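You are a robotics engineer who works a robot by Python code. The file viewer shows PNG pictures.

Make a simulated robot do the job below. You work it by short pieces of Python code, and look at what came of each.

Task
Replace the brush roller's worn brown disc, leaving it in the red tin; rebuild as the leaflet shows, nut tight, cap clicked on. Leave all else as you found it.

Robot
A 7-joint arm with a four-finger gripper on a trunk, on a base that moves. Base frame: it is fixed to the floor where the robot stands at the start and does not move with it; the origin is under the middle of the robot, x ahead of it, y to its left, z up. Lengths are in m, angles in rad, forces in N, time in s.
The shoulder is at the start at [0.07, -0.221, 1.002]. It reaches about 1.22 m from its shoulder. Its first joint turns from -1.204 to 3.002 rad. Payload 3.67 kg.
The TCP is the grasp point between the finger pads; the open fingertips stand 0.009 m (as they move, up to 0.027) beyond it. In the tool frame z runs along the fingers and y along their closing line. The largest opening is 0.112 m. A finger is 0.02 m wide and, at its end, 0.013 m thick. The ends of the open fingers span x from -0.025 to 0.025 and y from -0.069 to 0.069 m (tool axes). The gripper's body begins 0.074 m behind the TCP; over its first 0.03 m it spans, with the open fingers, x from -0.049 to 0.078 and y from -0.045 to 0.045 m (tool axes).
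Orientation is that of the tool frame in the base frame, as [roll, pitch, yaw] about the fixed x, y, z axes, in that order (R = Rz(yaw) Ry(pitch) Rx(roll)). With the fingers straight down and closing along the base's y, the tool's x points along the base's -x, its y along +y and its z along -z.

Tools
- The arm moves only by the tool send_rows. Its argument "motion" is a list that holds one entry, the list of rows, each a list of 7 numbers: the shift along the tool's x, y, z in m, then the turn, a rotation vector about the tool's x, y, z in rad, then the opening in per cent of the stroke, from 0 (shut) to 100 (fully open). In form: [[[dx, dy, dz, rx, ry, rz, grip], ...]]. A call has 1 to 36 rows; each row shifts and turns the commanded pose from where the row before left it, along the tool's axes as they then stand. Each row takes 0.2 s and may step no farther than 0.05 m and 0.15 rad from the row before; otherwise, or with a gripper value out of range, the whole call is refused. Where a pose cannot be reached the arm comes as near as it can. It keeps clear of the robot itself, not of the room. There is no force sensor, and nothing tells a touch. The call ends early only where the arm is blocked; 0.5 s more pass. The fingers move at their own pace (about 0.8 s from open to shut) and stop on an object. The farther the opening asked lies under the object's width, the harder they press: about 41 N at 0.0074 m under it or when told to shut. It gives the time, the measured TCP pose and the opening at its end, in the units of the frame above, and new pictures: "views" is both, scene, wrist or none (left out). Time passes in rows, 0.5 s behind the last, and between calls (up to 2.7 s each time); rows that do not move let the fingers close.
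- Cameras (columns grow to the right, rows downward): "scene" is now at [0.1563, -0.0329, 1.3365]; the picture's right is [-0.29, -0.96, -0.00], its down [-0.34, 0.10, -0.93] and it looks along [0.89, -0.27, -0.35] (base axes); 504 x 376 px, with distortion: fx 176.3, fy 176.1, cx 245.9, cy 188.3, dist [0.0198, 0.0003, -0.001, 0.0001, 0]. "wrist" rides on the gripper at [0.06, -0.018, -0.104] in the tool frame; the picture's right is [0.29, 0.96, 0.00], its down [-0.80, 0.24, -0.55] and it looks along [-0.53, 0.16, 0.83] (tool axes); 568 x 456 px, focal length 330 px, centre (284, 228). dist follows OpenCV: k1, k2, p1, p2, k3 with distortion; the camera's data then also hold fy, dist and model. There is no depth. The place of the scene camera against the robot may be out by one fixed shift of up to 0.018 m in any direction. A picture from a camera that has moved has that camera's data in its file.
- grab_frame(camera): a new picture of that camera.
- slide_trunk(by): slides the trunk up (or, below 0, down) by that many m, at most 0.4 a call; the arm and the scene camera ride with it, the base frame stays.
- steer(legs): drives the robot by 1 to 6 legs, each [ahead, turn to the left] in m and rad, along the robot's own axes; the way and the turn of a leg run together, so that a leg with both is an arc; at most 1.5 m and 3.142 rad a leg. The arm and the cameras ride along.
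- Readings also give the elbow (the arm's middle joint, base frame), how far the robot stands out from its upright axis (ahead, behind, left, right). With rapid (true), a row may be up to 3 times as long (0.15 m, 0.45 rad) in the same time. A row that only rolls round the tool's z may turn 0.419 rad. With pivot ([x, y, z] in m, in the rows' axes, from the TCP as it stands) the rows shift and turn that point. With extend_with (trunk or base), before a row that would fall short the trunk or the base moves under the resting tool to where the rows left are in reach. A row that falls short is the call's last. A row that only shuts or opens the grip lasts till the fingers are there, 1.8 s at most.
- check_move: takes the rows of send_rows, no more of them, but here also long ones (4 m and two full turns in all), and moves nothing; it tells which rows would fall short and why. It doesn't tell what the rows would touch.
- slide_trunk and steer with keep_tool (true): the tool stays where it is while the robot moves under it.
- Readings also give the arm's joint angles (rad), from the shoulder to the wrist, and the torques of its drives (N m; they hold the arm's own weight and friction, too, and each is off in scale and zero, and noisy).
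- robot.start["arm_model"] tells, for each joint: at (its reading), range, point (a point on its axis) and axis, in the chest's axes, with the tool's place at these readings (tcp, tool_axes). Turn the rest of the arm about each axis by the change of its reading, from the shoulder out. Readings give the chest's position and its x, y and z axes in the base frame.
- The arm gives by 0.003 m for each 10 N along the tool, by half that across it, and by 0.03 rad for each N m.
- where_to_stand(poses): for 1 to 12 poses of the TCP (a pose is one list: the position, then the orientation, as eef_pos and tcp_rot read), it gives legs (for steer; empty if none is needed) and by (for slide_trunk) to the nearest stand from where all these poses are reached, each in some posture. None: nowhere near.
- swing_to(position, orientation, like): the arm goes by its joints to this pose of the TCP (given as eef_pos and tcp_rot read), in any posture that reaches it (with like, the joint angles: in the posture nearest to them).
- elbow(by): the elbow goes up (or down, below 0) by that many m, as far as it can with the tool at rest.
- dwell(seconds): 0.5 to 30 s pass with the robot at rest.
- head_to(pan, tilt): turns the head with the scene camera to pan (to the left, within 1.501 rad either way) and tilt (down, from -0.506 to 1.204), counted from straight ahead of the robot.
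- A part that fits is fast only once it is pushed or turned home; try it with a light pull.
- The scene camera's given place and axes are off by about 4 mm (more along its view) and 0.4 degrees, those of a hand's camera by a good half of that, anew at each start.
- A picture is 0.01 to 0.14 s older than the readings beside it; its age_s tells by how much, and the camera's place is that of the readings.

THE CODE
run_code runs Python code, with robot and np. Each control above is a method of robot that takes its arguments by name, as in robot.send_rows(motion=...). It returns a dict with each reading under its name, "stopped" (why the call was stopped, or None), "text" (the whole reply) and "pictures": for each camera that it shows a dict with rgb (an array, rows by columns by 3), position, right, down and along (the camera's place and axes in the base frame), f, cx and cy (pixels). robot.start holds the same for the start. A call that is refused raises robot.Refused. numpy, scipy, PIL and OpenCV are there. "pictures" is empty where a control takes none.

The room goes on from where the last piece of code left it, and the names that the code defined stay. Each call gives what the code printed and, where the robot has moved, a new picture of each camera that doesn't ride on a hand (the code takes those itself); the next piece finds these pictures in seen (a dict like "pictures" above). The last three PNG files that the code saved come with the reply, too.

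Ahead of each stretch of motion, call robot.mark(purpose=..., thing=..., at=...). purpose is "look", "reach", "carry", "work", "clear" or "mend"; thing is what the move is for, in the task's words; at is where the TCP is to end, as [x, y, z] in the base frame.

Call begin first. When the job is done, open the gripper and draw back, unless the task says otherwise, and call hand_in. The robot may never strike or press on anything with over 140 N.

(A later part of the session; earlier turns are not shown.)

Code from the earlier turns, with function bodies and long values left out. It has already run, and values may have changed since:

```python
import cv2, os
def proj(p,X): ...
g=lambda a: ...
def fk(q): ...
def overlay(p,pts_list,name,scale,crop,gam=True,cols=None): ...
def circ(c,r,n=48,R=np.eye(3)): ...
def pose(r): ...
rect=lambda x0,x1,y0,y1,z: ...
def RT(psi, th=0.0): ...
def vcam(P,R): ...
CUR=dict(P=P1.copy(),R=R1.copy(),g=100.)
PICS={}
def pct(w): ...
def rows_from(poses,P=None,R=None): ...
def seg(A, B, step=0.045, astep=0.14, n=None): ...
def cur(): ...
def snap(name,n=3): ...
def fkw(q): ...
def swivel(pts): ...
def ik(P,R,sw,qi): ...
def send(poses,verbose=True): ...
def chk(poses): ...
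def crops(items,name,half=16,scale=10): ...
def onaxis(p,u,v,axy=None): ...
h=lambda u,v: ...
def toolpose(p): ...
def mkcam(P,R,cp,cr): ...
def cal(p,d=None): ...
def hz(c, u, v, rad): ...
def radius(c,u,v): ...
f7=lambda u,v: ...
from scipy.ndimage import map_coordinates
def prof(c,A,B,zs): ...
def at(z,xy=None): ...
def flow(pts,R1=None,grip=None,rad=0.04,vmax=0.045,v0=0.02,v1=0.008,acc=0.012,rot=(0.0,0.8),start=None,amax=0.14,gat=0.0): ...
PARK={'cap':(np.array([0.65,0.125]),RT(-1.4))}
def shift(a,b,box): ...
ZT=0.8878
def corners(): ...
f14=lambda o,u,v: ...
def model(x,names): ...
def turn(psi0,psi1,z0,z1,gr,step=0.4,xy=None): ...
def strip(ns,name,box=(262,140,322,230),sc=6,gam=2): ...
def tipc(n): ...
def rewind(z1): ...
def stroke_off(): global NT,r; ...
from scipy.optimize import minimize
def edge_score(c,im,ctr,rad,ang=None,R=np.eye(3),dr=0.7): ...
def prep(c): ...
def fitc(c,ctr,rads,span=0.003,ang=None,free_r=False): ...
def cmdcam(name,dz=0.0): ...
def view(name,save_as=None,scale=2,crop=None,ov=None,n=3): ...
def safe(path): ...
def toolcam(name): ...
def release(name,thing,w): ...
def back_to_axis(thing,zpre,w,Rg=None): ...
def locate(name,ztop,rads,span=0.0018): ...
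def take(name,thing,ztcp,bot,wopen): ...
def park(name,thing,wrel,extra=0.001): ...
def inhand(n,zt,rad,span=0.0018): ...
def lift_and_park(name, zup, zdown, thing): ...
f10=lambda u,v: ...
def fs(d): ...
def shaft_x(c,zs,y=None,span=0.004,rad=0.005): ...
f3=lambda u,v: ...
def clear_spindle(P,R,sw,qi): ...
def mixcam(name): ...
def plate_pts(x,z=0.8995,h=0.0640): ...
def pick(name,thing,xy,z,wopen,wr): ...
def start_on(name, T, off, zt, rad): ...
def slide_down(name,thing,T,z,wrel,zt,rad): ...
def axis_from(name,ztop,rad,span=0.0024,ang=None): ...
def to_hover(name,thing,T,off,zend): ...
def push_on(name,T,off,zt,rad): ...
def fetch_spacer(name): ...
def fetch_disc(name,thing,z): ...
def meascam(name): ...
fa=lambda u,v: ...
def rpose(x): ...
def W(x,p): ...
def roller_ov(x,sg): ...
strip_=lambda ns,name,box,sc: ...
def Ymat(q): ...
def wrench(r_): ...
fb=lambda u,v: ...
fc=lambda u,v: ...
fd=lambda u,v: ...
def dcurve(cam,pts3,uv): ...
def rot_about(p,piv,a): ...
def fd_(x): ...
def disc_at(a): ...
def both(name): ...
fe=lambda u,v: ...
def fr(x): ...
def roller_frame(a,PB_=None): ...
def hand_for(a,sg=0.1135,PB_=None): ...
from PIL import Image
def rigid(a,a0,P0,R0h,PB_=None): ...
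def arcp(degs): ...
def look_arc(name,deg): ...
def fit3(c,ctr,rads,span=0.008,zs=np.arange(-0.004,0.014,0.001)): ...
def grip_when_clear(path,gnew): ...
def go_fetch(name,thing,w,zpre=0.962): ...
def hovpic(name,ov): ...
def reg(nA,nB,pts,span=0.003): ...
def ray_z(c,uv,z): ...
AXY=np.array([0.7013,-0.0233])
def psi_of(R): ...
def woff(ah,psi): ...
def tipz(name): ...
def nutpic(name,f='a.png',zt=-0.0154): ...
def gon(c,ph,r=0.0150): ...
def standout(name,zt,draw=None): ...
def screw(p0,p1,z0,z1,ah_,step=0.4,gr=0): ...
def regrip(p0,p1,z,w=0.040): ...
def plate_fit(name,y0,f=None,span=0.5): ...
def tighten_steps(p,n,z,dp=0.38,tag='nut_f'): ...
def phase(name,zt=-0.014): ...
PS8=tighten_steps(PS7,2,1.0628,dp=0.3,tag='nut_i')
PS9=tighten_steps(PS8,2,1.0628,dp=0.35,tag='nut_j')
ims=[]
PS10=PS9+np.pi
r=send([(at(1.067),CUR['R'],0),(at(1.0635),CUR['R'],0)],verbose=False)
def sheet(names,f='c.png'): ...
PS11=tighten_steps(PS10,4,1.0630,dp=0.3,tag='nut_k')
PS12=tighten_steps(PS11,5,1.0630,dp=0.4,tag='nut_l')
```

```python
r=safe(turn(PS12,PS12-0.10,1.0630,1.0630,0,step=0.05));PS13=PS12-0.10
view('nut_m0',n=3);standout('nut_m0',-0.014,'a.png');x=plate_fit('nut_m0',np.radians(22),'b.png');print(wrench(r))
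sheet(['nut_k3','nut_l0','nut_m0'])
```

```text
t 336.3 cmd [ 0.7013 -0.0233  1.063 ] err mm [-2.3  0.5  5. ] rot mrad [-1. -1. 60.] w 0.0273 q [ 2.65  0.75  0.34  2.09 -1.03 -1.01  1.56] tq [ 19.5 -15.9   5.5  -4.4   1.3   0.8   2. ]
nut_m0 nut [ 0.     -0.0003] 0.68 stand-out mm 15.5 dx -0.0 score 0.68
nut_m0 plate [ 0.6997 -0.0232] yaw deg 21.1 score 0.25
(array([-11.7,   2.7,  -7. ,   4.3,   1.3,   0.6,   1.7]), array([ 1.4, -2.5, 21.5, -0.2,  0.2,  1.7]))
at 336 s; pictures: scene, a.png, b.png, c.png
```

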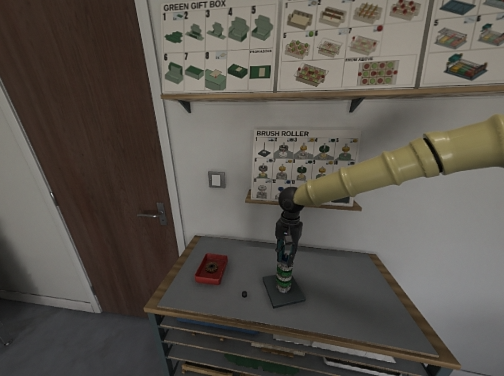

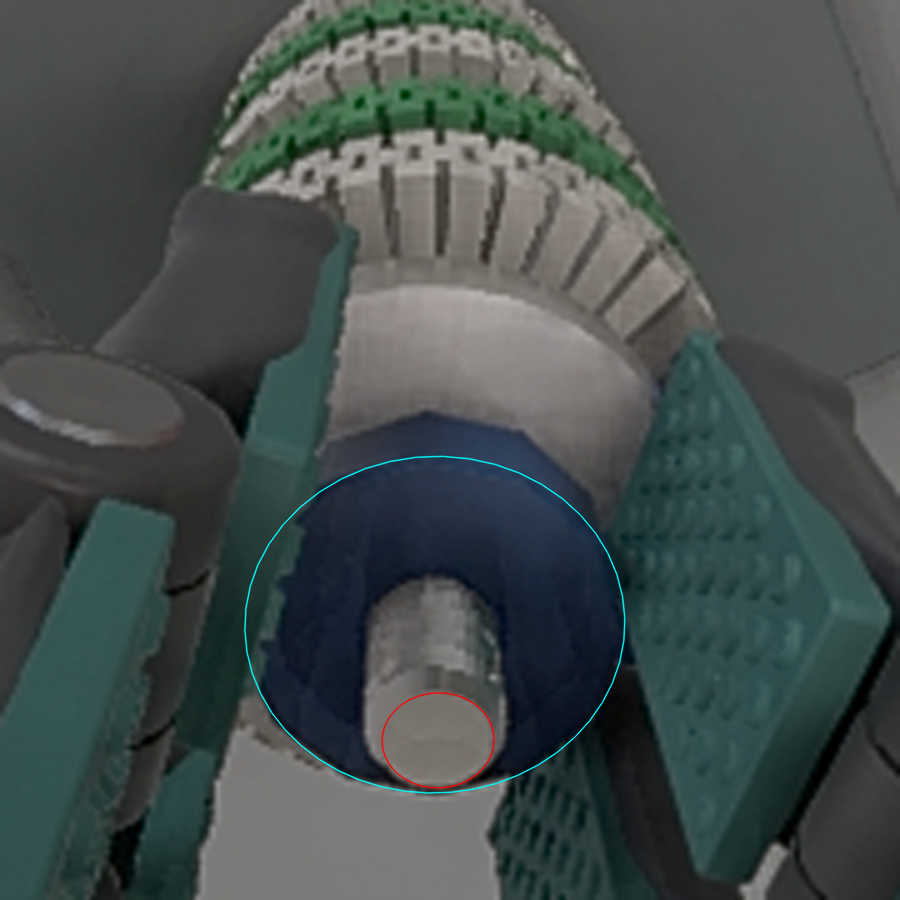

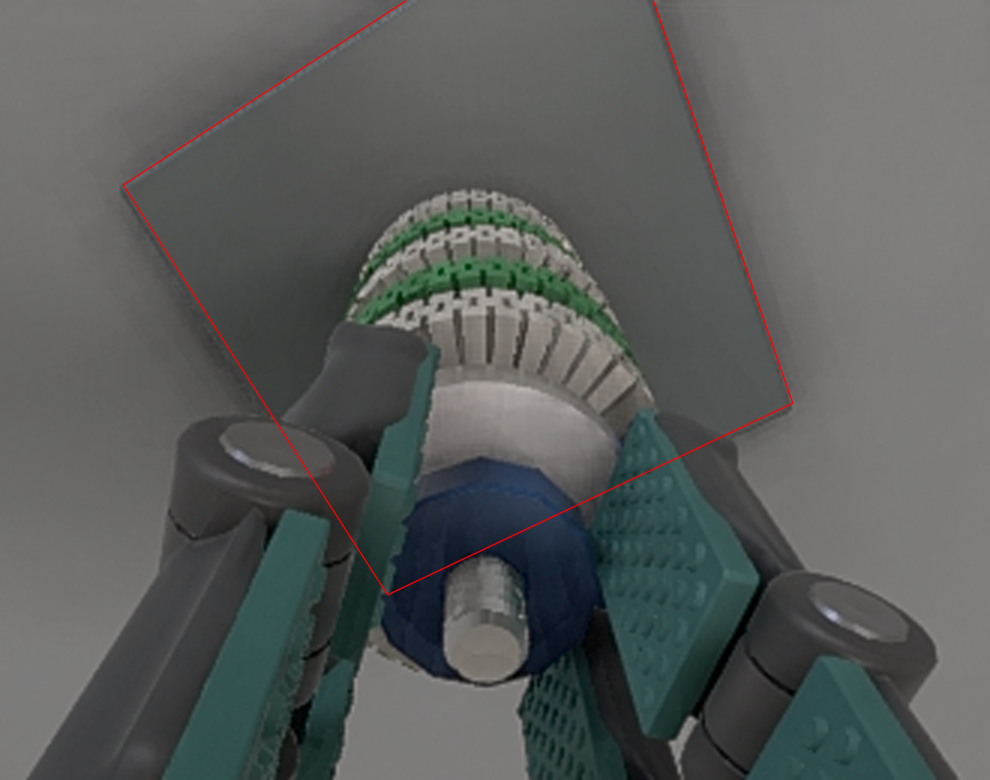

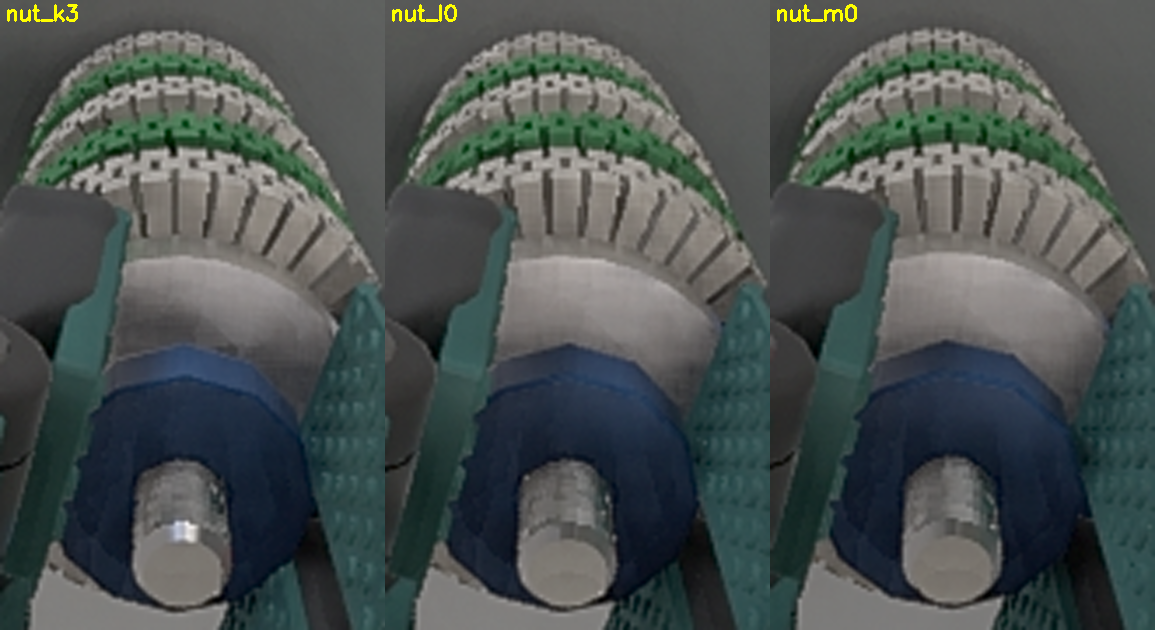

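```python
robot.mark(purpose='mend',thing='brush roller',at=at(1.0722).tolist())
path=[(at(1.0675),RT(PS13),0),(at(1.0720),RT(PS13),0)]+turn(PS13,PS13-0.2,1.0722,1.0722,0,step=0.07)
r=safe(path);PS14=PS13-0.2
view('nut_m1',n=3);standout('nut_m1',-0.014,'a.png');x=plate_fit('nut_m1',np.radians(18),'b.png');print(wrench(r))
```

```text
t 337.6 cmd [ 0.7013 -0.0233  1.0722] err mm [-1.5 -1.2 -3. ] rot mrad [ 0.  1. 24.] w 0.0273 q [ 2.68  0.72  0.3   2.09 -0.99 -0.98  1.76] tq [ 31.5 -18.9  12.1 -11.5   0.4  -0.2   1.2]
nut_m1 nut [ 0.     -0.0003] 0.67 stand-out mm 15.5 dx -0.0 score 0.65
nut_m1 plate [ 0.7012 -0.023 ] yaw deg 9.5 score 0.27
(array([ 0.6, -0.5,  0.1, -2.5,  0.3, -0.3,  0.9]), array([-4. , -2.6, -2. ,  1. , -0.8,  0.9]))
at 338 s; pictures: scene, a.png, b.png
```

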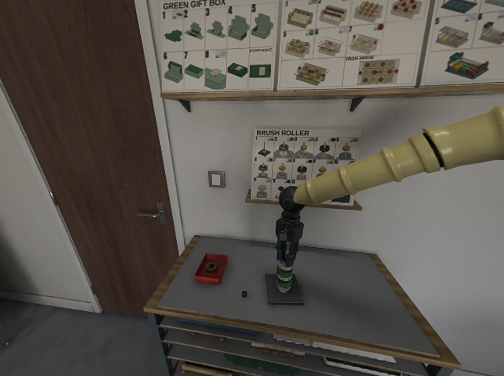

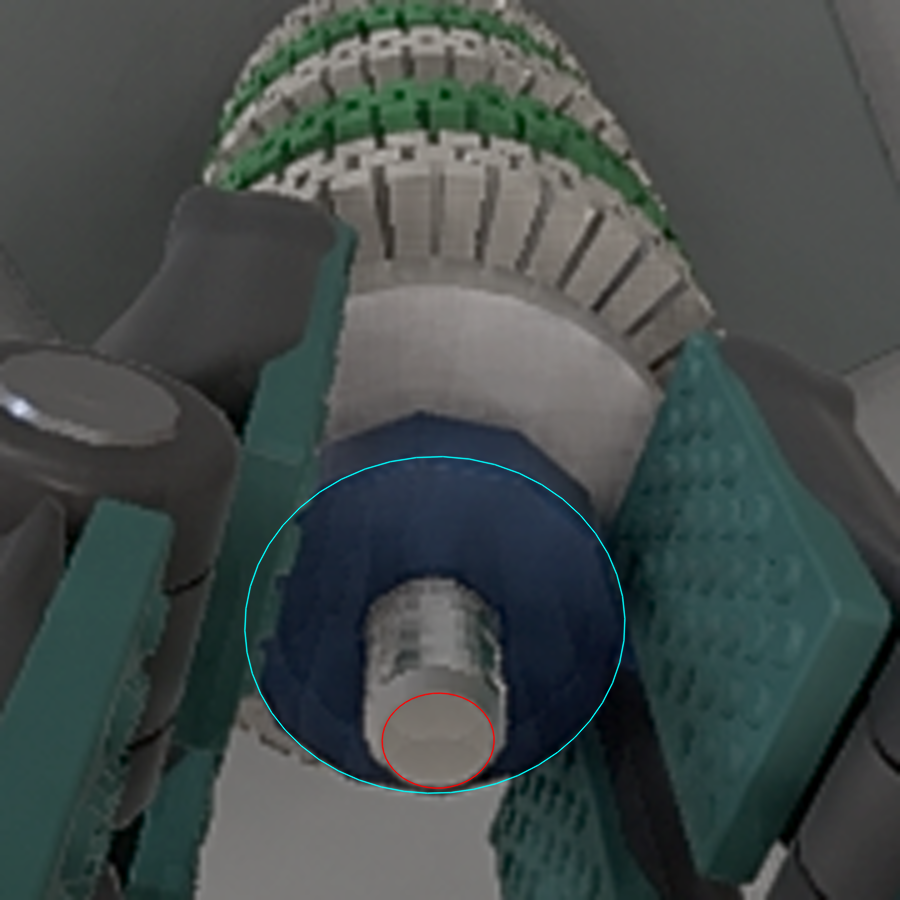

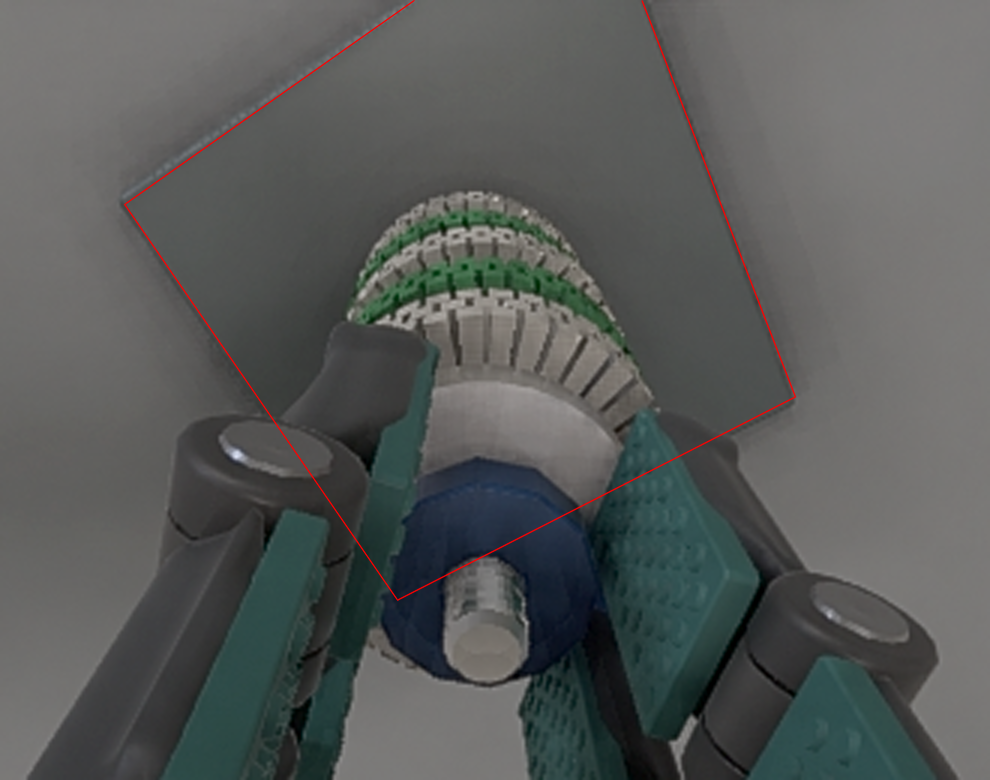

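```python
PS15=PS14-0.165
r=safe(turn(PS14,PS15,1.0722,1.0718,0,step=0.06))
robot.mark(purpose='clear',thing='nut',at=at(1.115).tolist())
r=send([(at(1.0718),RT(PS15),pct(0.040))]);view('nut_done',n=4);standout('nut_done',-0.0155,'a.png');xp=plate_fit('nut_done',np.radians(5),'b.png',span=0.2)
assert r['grip_width']>0.037
xy=PARK['cap'][0];P=CUR['P'].copy()
robot.mark(purpose='reach',thing='cap',at=at(0.9175,xy).tolist())
path=flow([at(1.122,P[:2]),at(1.122,P[:2]+[-0.025,0.072]),at(1.05,xy),at(0.962,xy)],rad=[0.02,0.04,0.04],v0=0.012)
assert all(p[0][2]>1.103 or np.linalg.norm(p[0][:2]-AXY)<0.004 or np.linalg.norm(p[0][:2]-AXY)>0.085 for p in path)
r=safe(path);view('cap_fetch',n=4);c=cmdcam('cap_fetch',-0.001)
for n in ('cap_pre','cap_grip','cap_up','cap_down','cap_down2'):
    print(n,fitc(toolcam(n),[0,0,-0.0135],[(0.0095,0)],0.002,ang=np.radians(np.r_[np.arange(-140,-40,3.),np.arange(40,130,3.)]),free_r=True))
a,dr,sc=fitc(c,at(ZT+0.015,xy),[(0.0095,0)],0.004,free_r=True);print(a,dr,sc)
overlay(c,[circ(a,.0095+dr),circ(at(ZT,a[:2]),.0095+dr)],'c.png',7,(235,100,345,210))
```

```text
t 338.6 cmd [ 0.7013 -0.0233  1.0718] err mm [-1.8  0.6 -2.4] rot mrad [ 1.  0. 22.] w 0.0273 q [ 2.68  0.69  0.28  2.09 -0.96 -0.96  1.91] tq [ 32.1 -17.7  10.7 -11.6   0.4  -0.1   1. ]
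t 339.3 cmd [ 0.7013 -0.0233  1.0718] err mm [-1.4 -0.6 -3.1] rot mrad [0. 1. 4.] w 0.04 q [ 2.68  0.69  0.27  2.09 -0.96 -0.96  1.92] tq [ 31.2 -18.   11.8  -9.    0.2   0.2   0.2]
nut_done nut [-0.0003 -0.0002] 0.65 stand-out mm 15.0 dx -0.0 score 0.74
nut_done plate [ 0.701  -0.0233] yaw deg -0.8 score 0.34
t 341.8 cmd [0.65  0.125 0.962] err mm [-1.5 -1.2 -2.2] rot mrad [ 1.  0. -1.] w 0.04 q [ 2.42  0.37  0.39  2.08 -0.95 -0.67  2.19] tq [39.6 -5.9  8.5 -7.5 -0.   0.2  0.3]
cap_pre (array([ 0.0001, -0.0015, -0.0135]), np.float64(-6.867773342323619e-05), np.float64(0.9118508231020832))
cap_grip (array([ 0.0006, -0.0012, -0.0135]), np.float64(-0.00014683785935397568), np.float64(0.7773643364806364))
cap_up (array([ 0.0003, -0.0013, -0.0135]), np.float64(-9.939330053103215e-05), np.float64(0.7894244052216857))
cap_down (array([ 0.0006, -0.0016, -0.0135]), np.float64(0.0001616438507672929), np.float64(0.5824456400169087))
cap_down2 (array([ 0.0005, -0.0017, -0.0135]), np.float64(0.00012823731612463467), np.float64(0.5831094068416727))
[0.6512 0.1257 0.9028] 0.00038991045116457243 0.5281239827728569
at 342 s; pictures: scene, a.png, b.png, c.png
```

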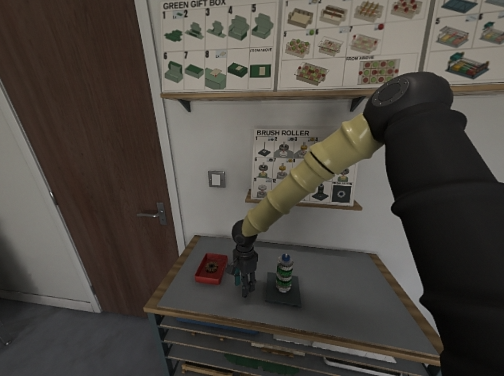

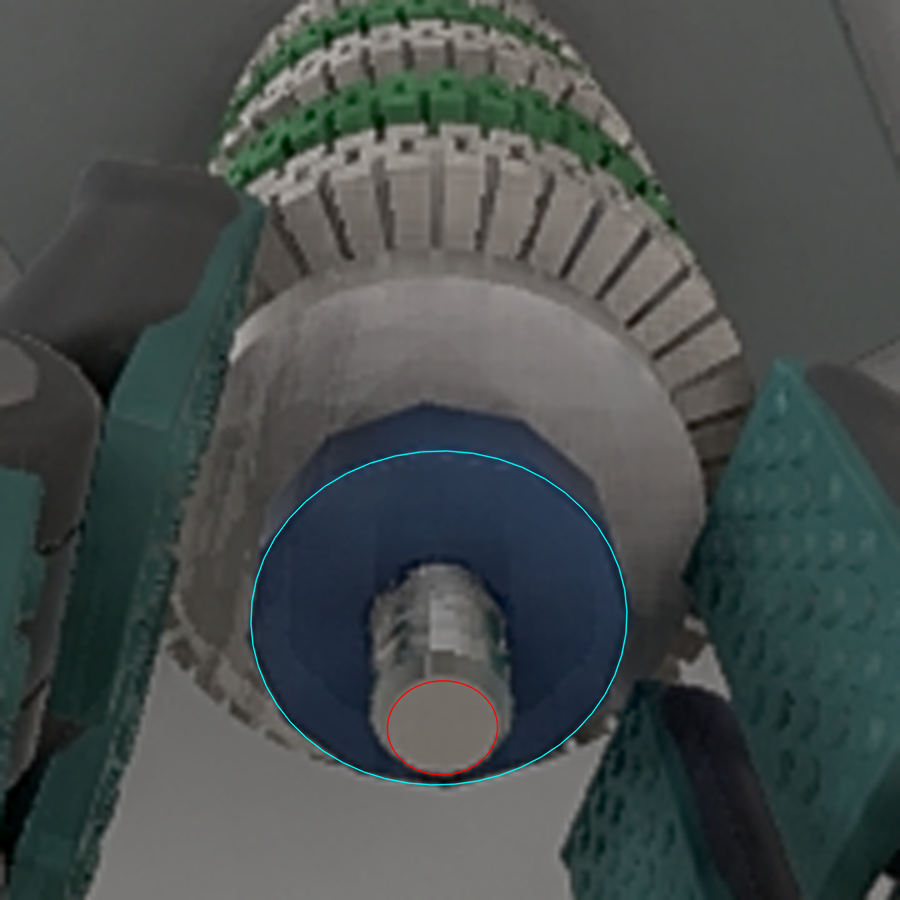

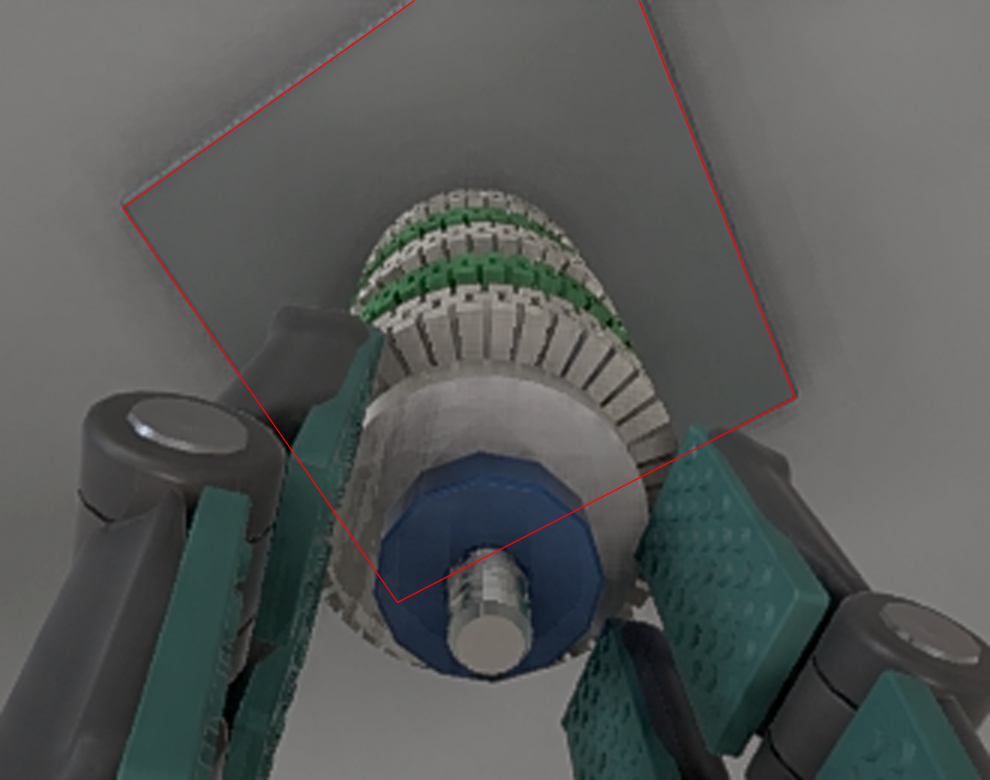

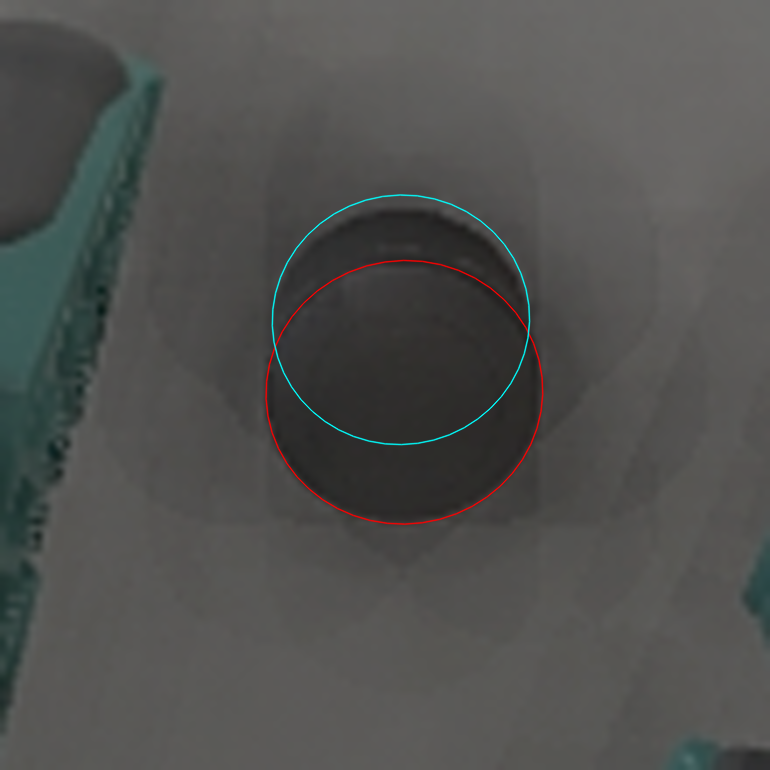

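```python
r=pick('cap','cap',np.array([0.6516,0.1252]),0.9175,0.034,(0.014,0.0205))
CAPANG=np.radians(np.r_[np.arange(-140,-40,3.),np.arange(40,130,3.)])
def capfit(n,zt=-0.0158):
    tc=toolcam(n)
    im=prep(tc)
    far=np.radians(np.arange(35,135,2.));near=np.radians(np.arange(-125,-30,2.))
    a_,dr_,sc_=fitc(tc,[0,0,zt],[(0.0096,0),(0.0096,-0.0135)],0.002,ang=[far,near])
    print(n,'cap in hand',a_[:2].round(4),round(sc_,2));return tc,a_
for n in ('cap_pre','cap_grip','cap_up','cap_down'): capfit(n)
tc,ac=capfit('cap_pick')
overlay(tc,[circ(ac,.0096),circ(ac-[0,0,0.0135],.0096)],'b.png',6,(225,120,365,250))
assert np.linalg.norm(ac[:2])<0.002
T=AXY-woff(ac,PS15);print(T)
r=to_hover('cap','cap',T,0.0295,1.0905)
tc,ac2=capfit('cap_hov')
cc=mixcam('cap_hov');cc['position']=cc['position']-[0,0,0.0005]
overlay(cc,[circ(at(1.0705),.0039),circ(at(1.0327),.029),circ(at(1.0407),.023),circ(at(1.0555),.0147),circ(at(1.0555),.005),plate_pts([*AXY,-0.014])],'a.png',5,(185,0,405,240))
```

```text
t 344.1 cmd [0.6516 0.1252 0.9175] err mm [-1.  -1.4 -2.5] rot mrad [1. 0. 5.] w 0.0166 q [ 2.34  0.34  0.37  2.07 -1.01 -0.6   2.23] tq [38.7 -5.6  7.3 -6.8  0.   0.1  0.3]
cap_pre cap in hand [-0.0004 -0.0003] 1.79
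cap_grip cap in hand [ 0.0002 -0.0001] 1.46
cap_up cap in hand [-0.0001 -0.    ] 1.6
cap_down cap in hand [-0.0002 -0.0002] 0.75
cap_pick cap in hand [-0.0006  0.0002] 0.91
[ 0.7007 -0.0236]
t 346.9 cmd [ 0.7007 -0.0236  1.1051] err mm [-1.7 -0.9 -2.2] rot mrad [1. 3. 2.] w 0.0165 q [ 2.73  0.7   0.29  2.07 -0.93 -1.02  1.91] tq [ 30.2 -18.3  12.3 -10.2   0.    0.3   0.3]
cap_hov cap in hand [-0.0002  0.0004] 1.68
at 347 s; pictures: scene, b.png, a.png
```

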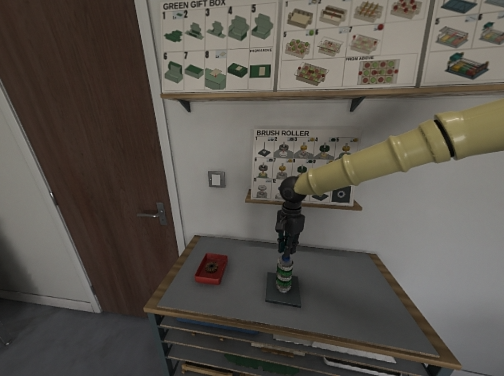

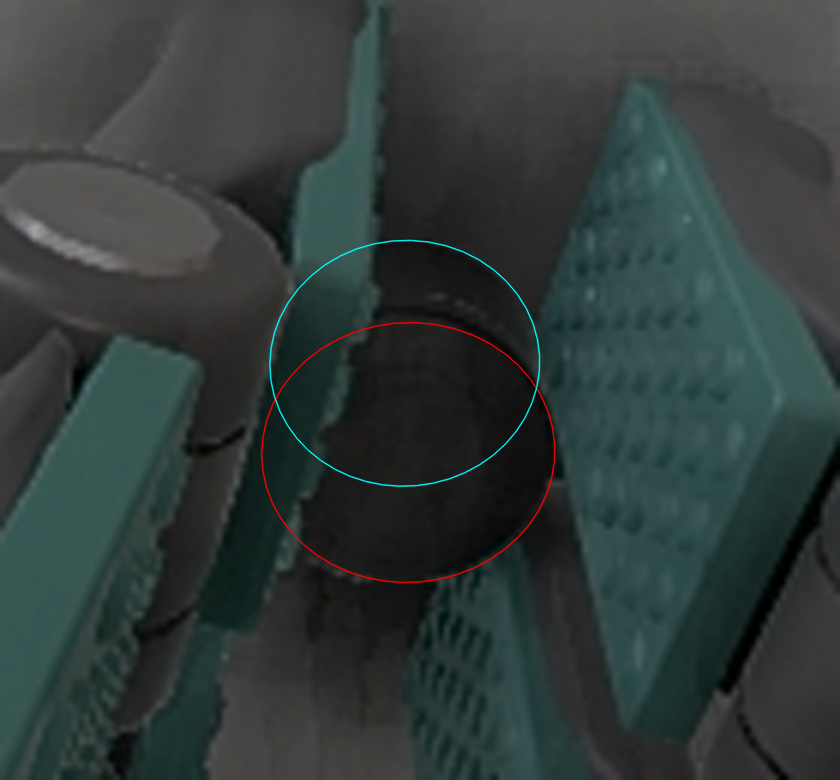

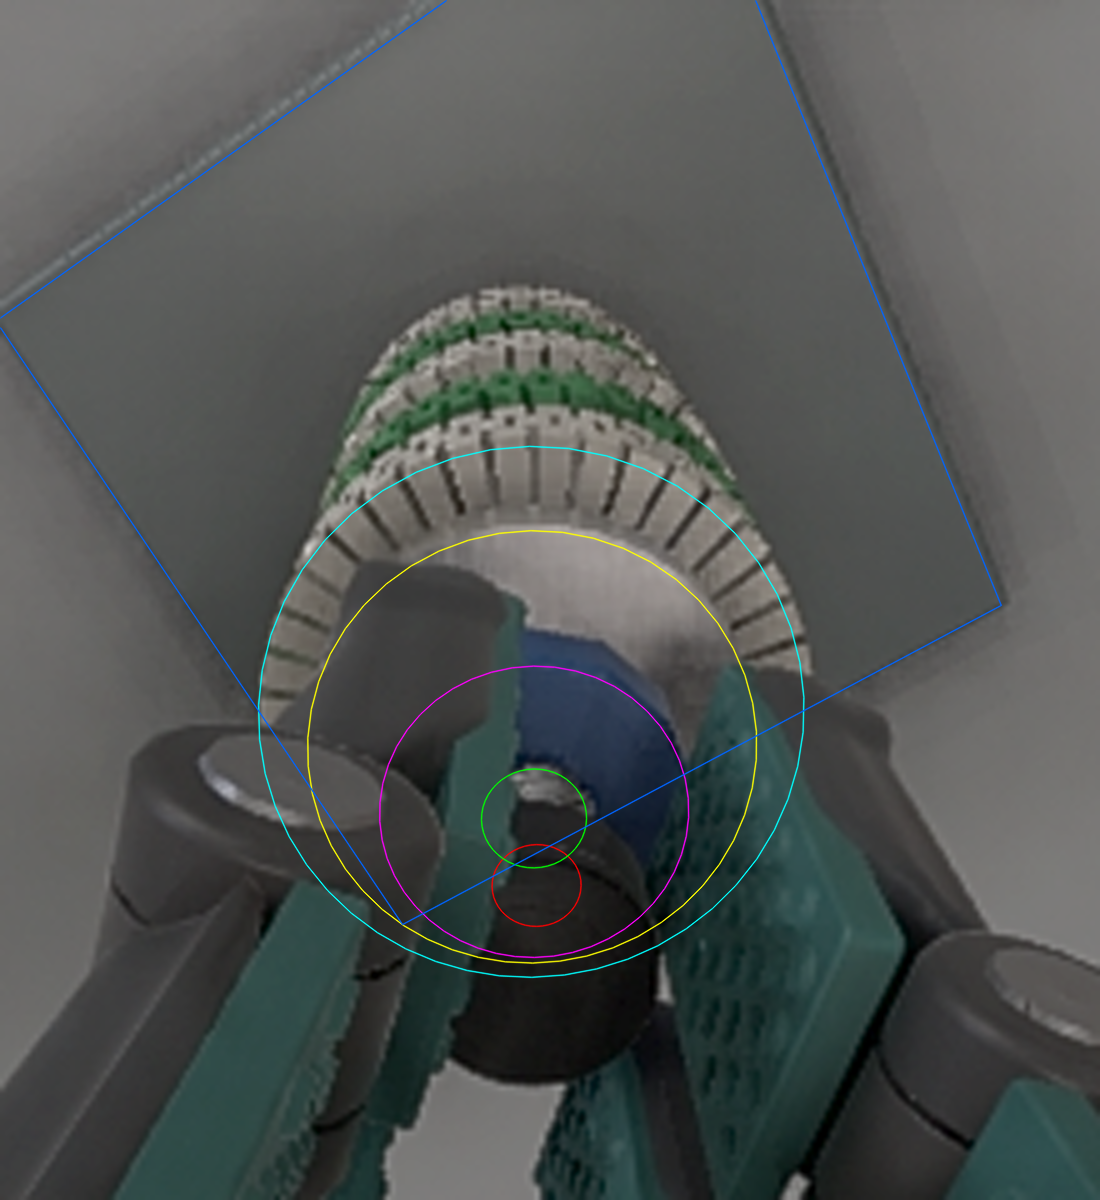

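```python
T=AXY+woff(np.array([-0.0001,-0.0007]),PS15);print(T)
r=safe([(at(z,T),CUR['R'],0) for z in (1.1025,1.100,1.097,1.094,1.0915)]);print(wrench(r));view('cap_on',n=4);capfit('cap_on')
def sheet2(names,f='c.png'):
    ims=[]
    for n in names:
        im=cv2.resize(g(PICS[n]['rgb'])[75:235,255:345],None,fx=5,fy=5,interpolation=cv2.INTER_CUBIC).copy()
        cv2.putText(im,n,(5,20),0,0.7,(255,255,0),2);ims.append(im)
    Image.fromarray(np.hstack(ims)).save(f)
sheet2(['cap_grip','cap_hov','cap_on'])
```

```text
[ 0.7009 -0.0227]
t 348.0 cmd [ 0.7009 -0.0227  1.0915] err mm [-1.5 -0.6 -1.2] rot mrad [ 0. -0.  6.] w 0.0165 q [ 2.71  0.69  0.28  2.08 -0.94 -0.99  1.92] tq [ 30.2 -18.2  11.4  -9.7   0.    0.2   0.3]
(array([-0.2,  0. , -0.3, -0.1, -0. ,  0.1,  0. ]), array([-0.5, -0. ,  0.6, -0.1, -0. ,  0. ]))
cap_on cap in hand [-0.0002  0.0004] 1.43
at 348 s; pictures: scene, c.png
```

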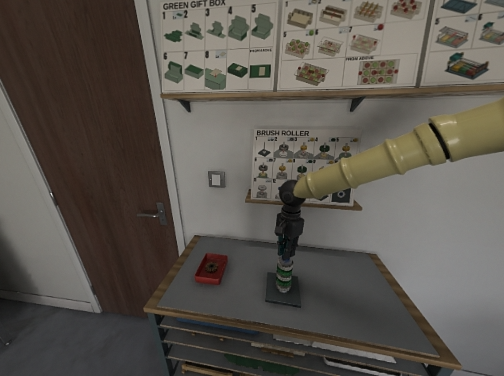

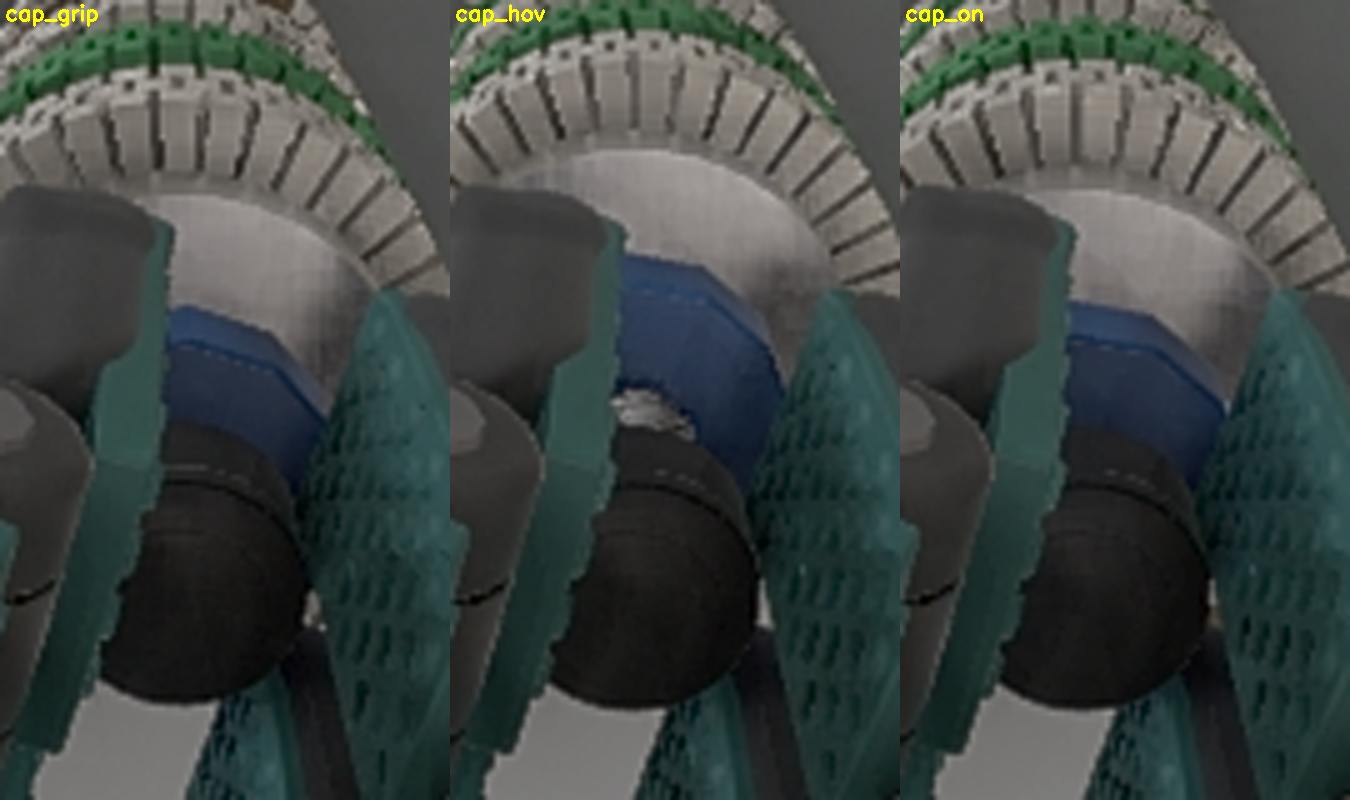

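```python
robot.mark(purpose='work',thing='cap',at=at(1.0895,T).tolist())
r=safe([(at(z,T),CUR['R'],0) for z in (1.0895,1.0872,1.085,1.083)]);print(wrench(r));view('cap_press',n=4);capfit('cap_press')
sheet2(['cap_grip','cap_on','cap_press'])
```

```text
t 349.1 cmd [ 0.7009 -0.0227  1.083 ] err mm [-2.   0.4  5.3] rot mrad [ 2. -0.  5.] w 0.0165 q [ 2.71  0.7   0.28  2.08 -0.94 -0.99  1.92] tq [ 20.4 -16.9   5.9  -4.6   0.4  -0.2   0.2]
(array([-10.1,   1.4,  -5.8,   4.9,   0.3,  -0.3,  -0. ]), array([-0.1, -0.5, 17.7,  0.2, -0.5, -0. ]))
cap_press cap in hand [-0.0003  0.0004] 1.49
at 349 s; pictures: scene, c.png
```

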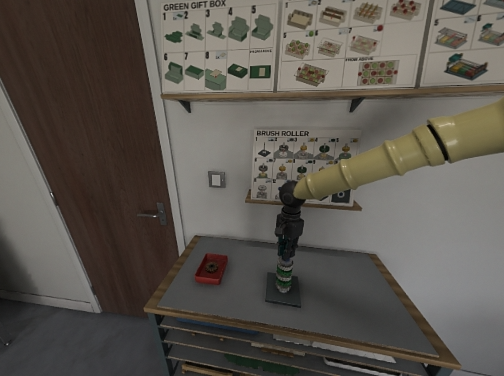

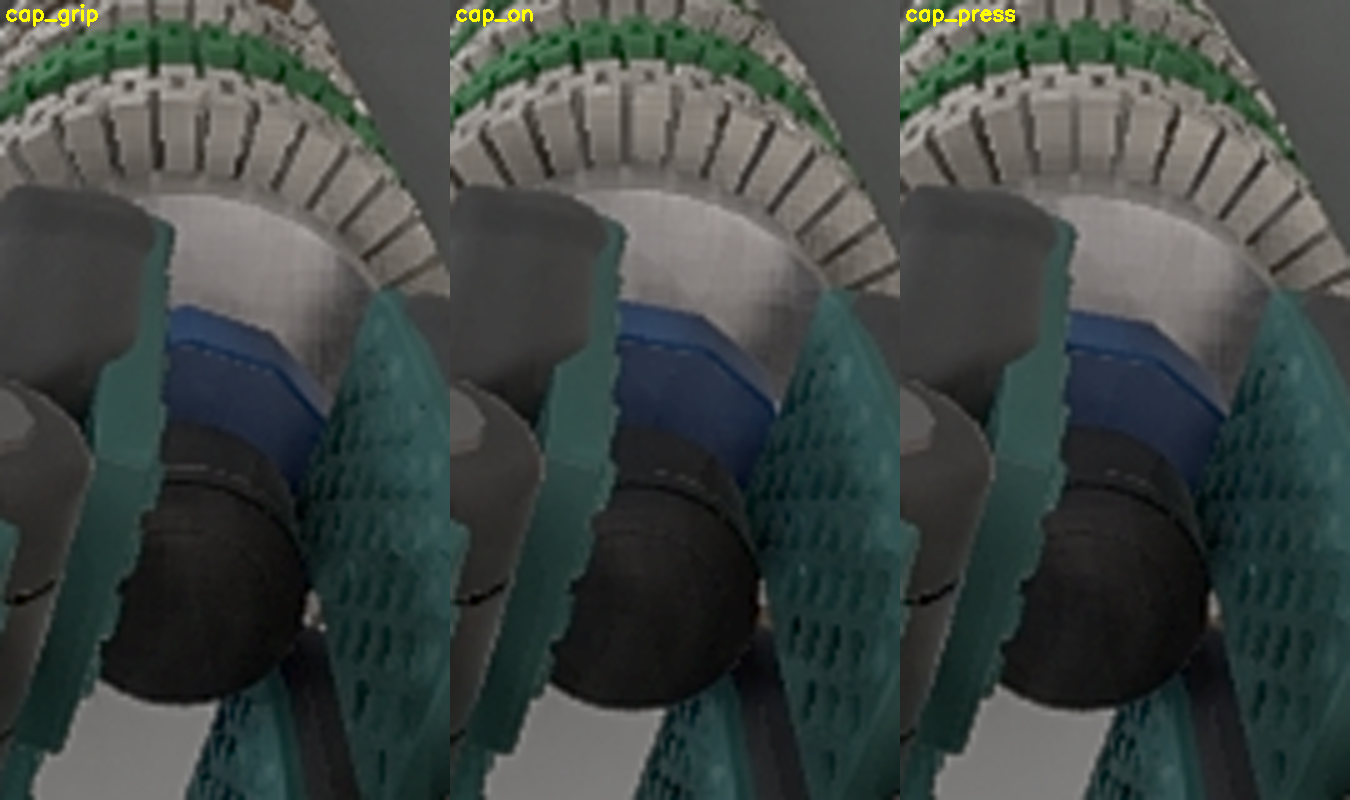

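```python
r=safe([(at(z,T),CUR['R'],0) for z in (1.0865,1.0895,1.0912)]);print(wrench(r));view('cap_pull',n=5);capfit('cap_pull')
sheet2(['cap_on','cap_press','cap_pull'])
def vshift(nA,nB,box=(288,128,322,158)):
    A=g(PICS[nA]['rgb']).astype(float);B=g(PICS[nB]['rgb']).astype(float)
    yy,xx=np.mgrid[box[1]:box[3],box[0]:box[2]]
    s_=lambda im,dx,dy:np.stack([map_coordinates(im[...,k],[yy+dy,xx+dx],order=3) for k in range(3)])
    a=s_(A,0,0);f=lambda d:np.mean((s_(B,d[0],d[1])-a)**2)
    return minimize(f,[0,0],method='Nelder-Mead',options=dict(initial_simplex=[[0,0],[.5,0],[0,.5]])).x.round(2)
print('nut shift px: press->on',vshift('cap_press','cap_on',(291,132,316,156)),'press->pull',vshift('cap_press','cap_pull',(291,132,316,156)))
```

```text
t 350.0 cmd [ 0.7009 -0.0227  1.0912] err mm [-1.9  0.3 -2.9] rot mrad [2. 2. 3.] w 0.0165 q [ 2.71  0.7   0.28  2.08 -0.94 -0.99  1.92] tq [ 31.8 -18.8  11.2  -9.1   0.2  -0.6   0.3]
(array([ 1.2, -0.6, -0.5,  0.4,  0.1, -0.7, -0. ]), array([ 1.8,  2.5, -2.3, -0. ,  0. , -0. ]))
cap_pull cap in hand [-0.0003  0.0004] 1.49
nut shift px: press->on [-0.12 -1.86] press->pull [-0.14 -0.06]
at 350 s; pictures: scene, c.png
```

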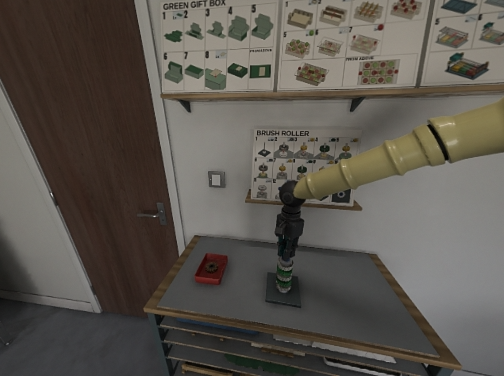

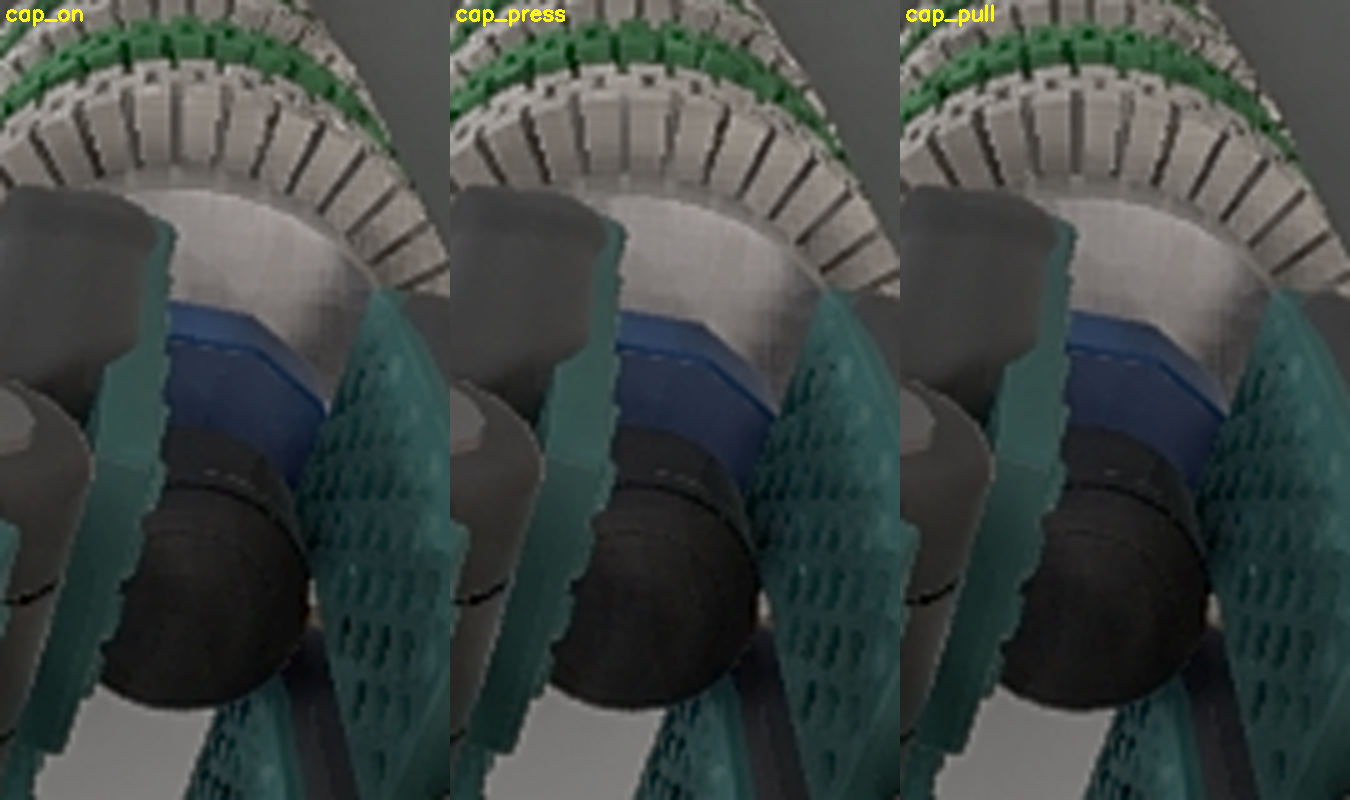

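```python
def ngon(c,ph,r,n): t=ph+np.arange(n+1)*2*np.pi/n;return np.array(c)+np.c_[r*np.cos(t),r*np.sin(t),0*t]
def nutfit(name,zt,n,arc,far=None,free_r=False,r0=0.0151):
    tc=toolcam(name);im=prep(tc)
    s_=lambda q:np.stack([map_coordinates(im[...,k],[q[:,1],q[:,0]],order=1,mode='nearest') for k in range(3)],1)
    def sc(x):
        tot=[]
        for dz,(lo,hi) in [(0,arc),(-0.0085,arc)]+([(0,far)] if far else []):
            ctr=np.array([x[0],x[1],zt+dz]);V=ngon(ctr,x[2]-np.pi/2,r0,n)
            for i in range(n):
                P=V[i]+(V[i+1]-V[i])*np.linspace(0.04,0.96,14)[:,None];an=np.degrees(np.arctan2(P[:,1]-x[1],P[:,0]-x[0]));m=(an>lo)&(an<hi)
                if not m.any(): continue
                q=proj(tc,P);d=q[-1]-q[0];nn=np.array([-d[1],d[0]])/np.linalg.norm(d)
                tot.append(np.linalg.norm(s_(q[m]+.7*nn)-s_(q[m]-.7*nn),axis=1)**0.7)
        return np.concatenate(tot).mean()
    b=max((sc([x,y,p]),x,y,p) for x in np.arange(-0.0009,0.001,0.0003) for y in np.arange(-0.0015,0.0016,0.0003) for p in np.radians(np.arange(-180/n,180/n,3)))
    x0=np.array(b[1:]);s=minimize(lambda x:-sc(x),x0,method='Nelder-Mead',options=dict(initial_simplex=np.vstack([x0,x0+np.diag([2e-4,2e-4,2e-2])])))
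    print(name,n,'nut',s.x[:2].round(4),'phase',round(np.degrees(s.x[2]),1),round(-s.fun,2));return tc,s.x
for n_ in (10,11,12): nutfit('nut_done',-0.0155,n_,(-150,-30));nutfit('cap_pre',-0.0342,n_,(-150,-30))
ims=[]
for nm in ('cap_grip','cap_pull'):
    tc,x=nutfit(nm,-0.0342,10,(-145,-82));_,ac_=capfit(nm)
    print('   nut minus cap (mm)',((x[:2]-ac_[:2])*1e3).round(2))
    overlay(tc,[ngon([x[0],x[1],-0.0342],x[2]-np.pi/2,0.0151,10),ngon([x[0],x[1],-0.0427],x[2]-np.pi/2,0.0151,10),circ(ac_,.0096),circ(ac_-[0,0,.0135],.0096)],'t.png',8,(255,120,335,225));ims.append(np.array(Image.open('t.png')))
Image.fromarray(np.hstack(ims)).save('a.png')
```

```text
nut_done 10 nut [-0.0004 -0.0006] phase -7.1 0.57
cap_pre 10 nut [-0.0006 -0.0002] phase -15.1 0.61
nut_done 11 nut [-0.0005 -0.0004] phase -7.3 0.61
cap_pre 11 nut [-0.0006 -0.0001] phase -16.8 0.66
nut_done 12 nut [-0.0005 -0.0003] phase -8.0 0.63
cap_pre 12 nut [-0.0006 -0.    ] phase -16.1 0.69
cap_grip 10 nut [0.0001 0.    ] phase -14.4 0.66
cap_grip cap in hand [ 0.0002 -0.0001] 1.46
   nut minus cap (mm) [-0.08  0.11]
cap_pull 10 nut [-0.0004  0.0004] phase -4.9 0.64
cap_pull cap in hand [-0.0003  0.0004] 1.49
   nut minus cap (mm) [-0.18 -0.04]
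at 350 s; pictures: t.png, a.png
```

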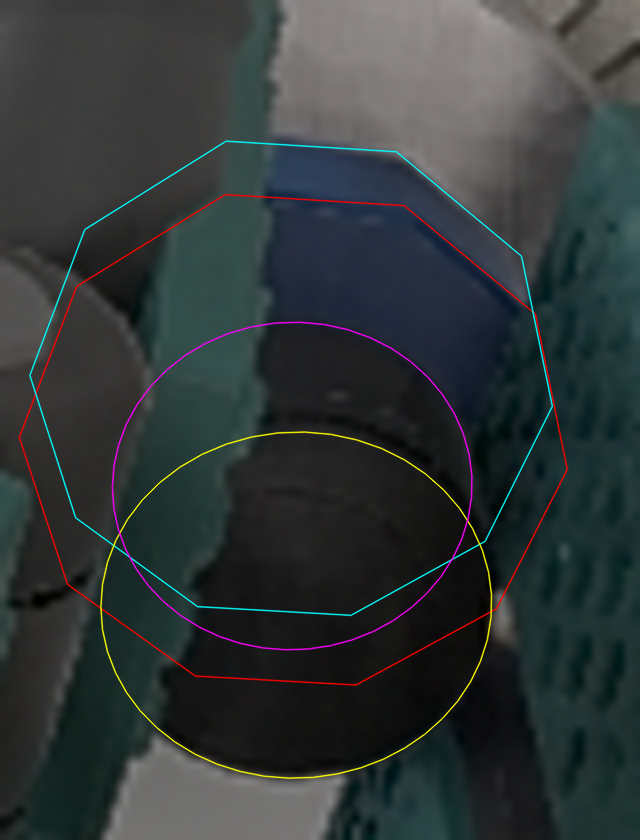

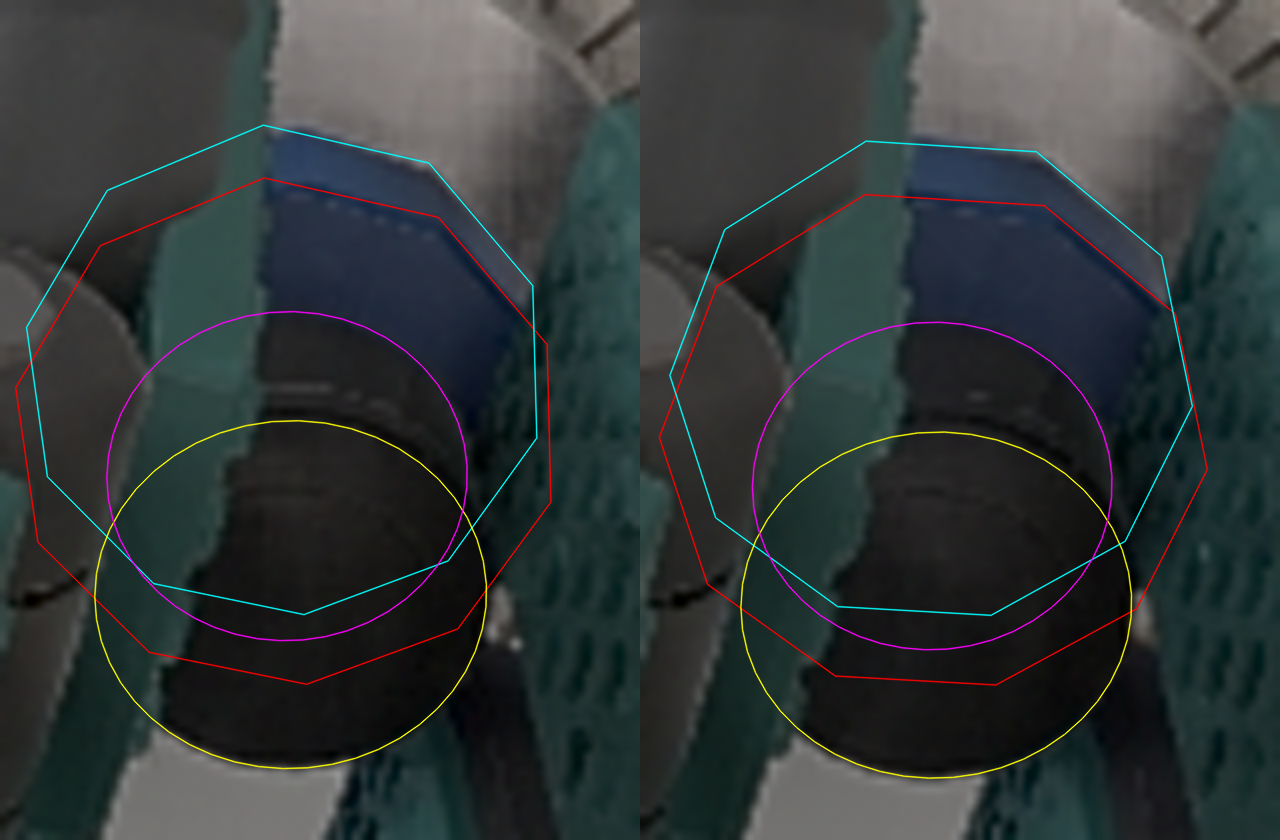

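```python
r=safe([(at(1.0921,T),CUR['R'],0)]);print(wrench(r));view('cap_pull2',n=5);capfit('cap_pull2')
print('nut shift px: press->pull2',vshift('cap_press','cap_pull2',(291,132,316,156)))
sheet2(['cap_on','cap_press','cap_pull2'])
```

```text
t 350.3 cmd [ 0.7009 -0.0227  1.0921] err mm [-1.9  0.3 -3.8] rot mrad [2. 2. 3.] w 0.0165 q [ 2.71  0.7   0.28  2.08 -0.94 -0.99  1.91] tq [ 30.8 -18.6  11.9  -8.9   0.   -0.7   0.2]
(array([ 0.3, -0.3,  0.2,  0.5, -0. , -0.8, -0.1]), array([ 1.2,  0.4, -1.6,  0.6, -0.1, -0.1]))
cap_pull2 cap in hand [-0.0001  0.0004] 1.47
nut shift px: press->pull2 [-0.02  0.12]
at 350 s; pictures: scene, c.png
```

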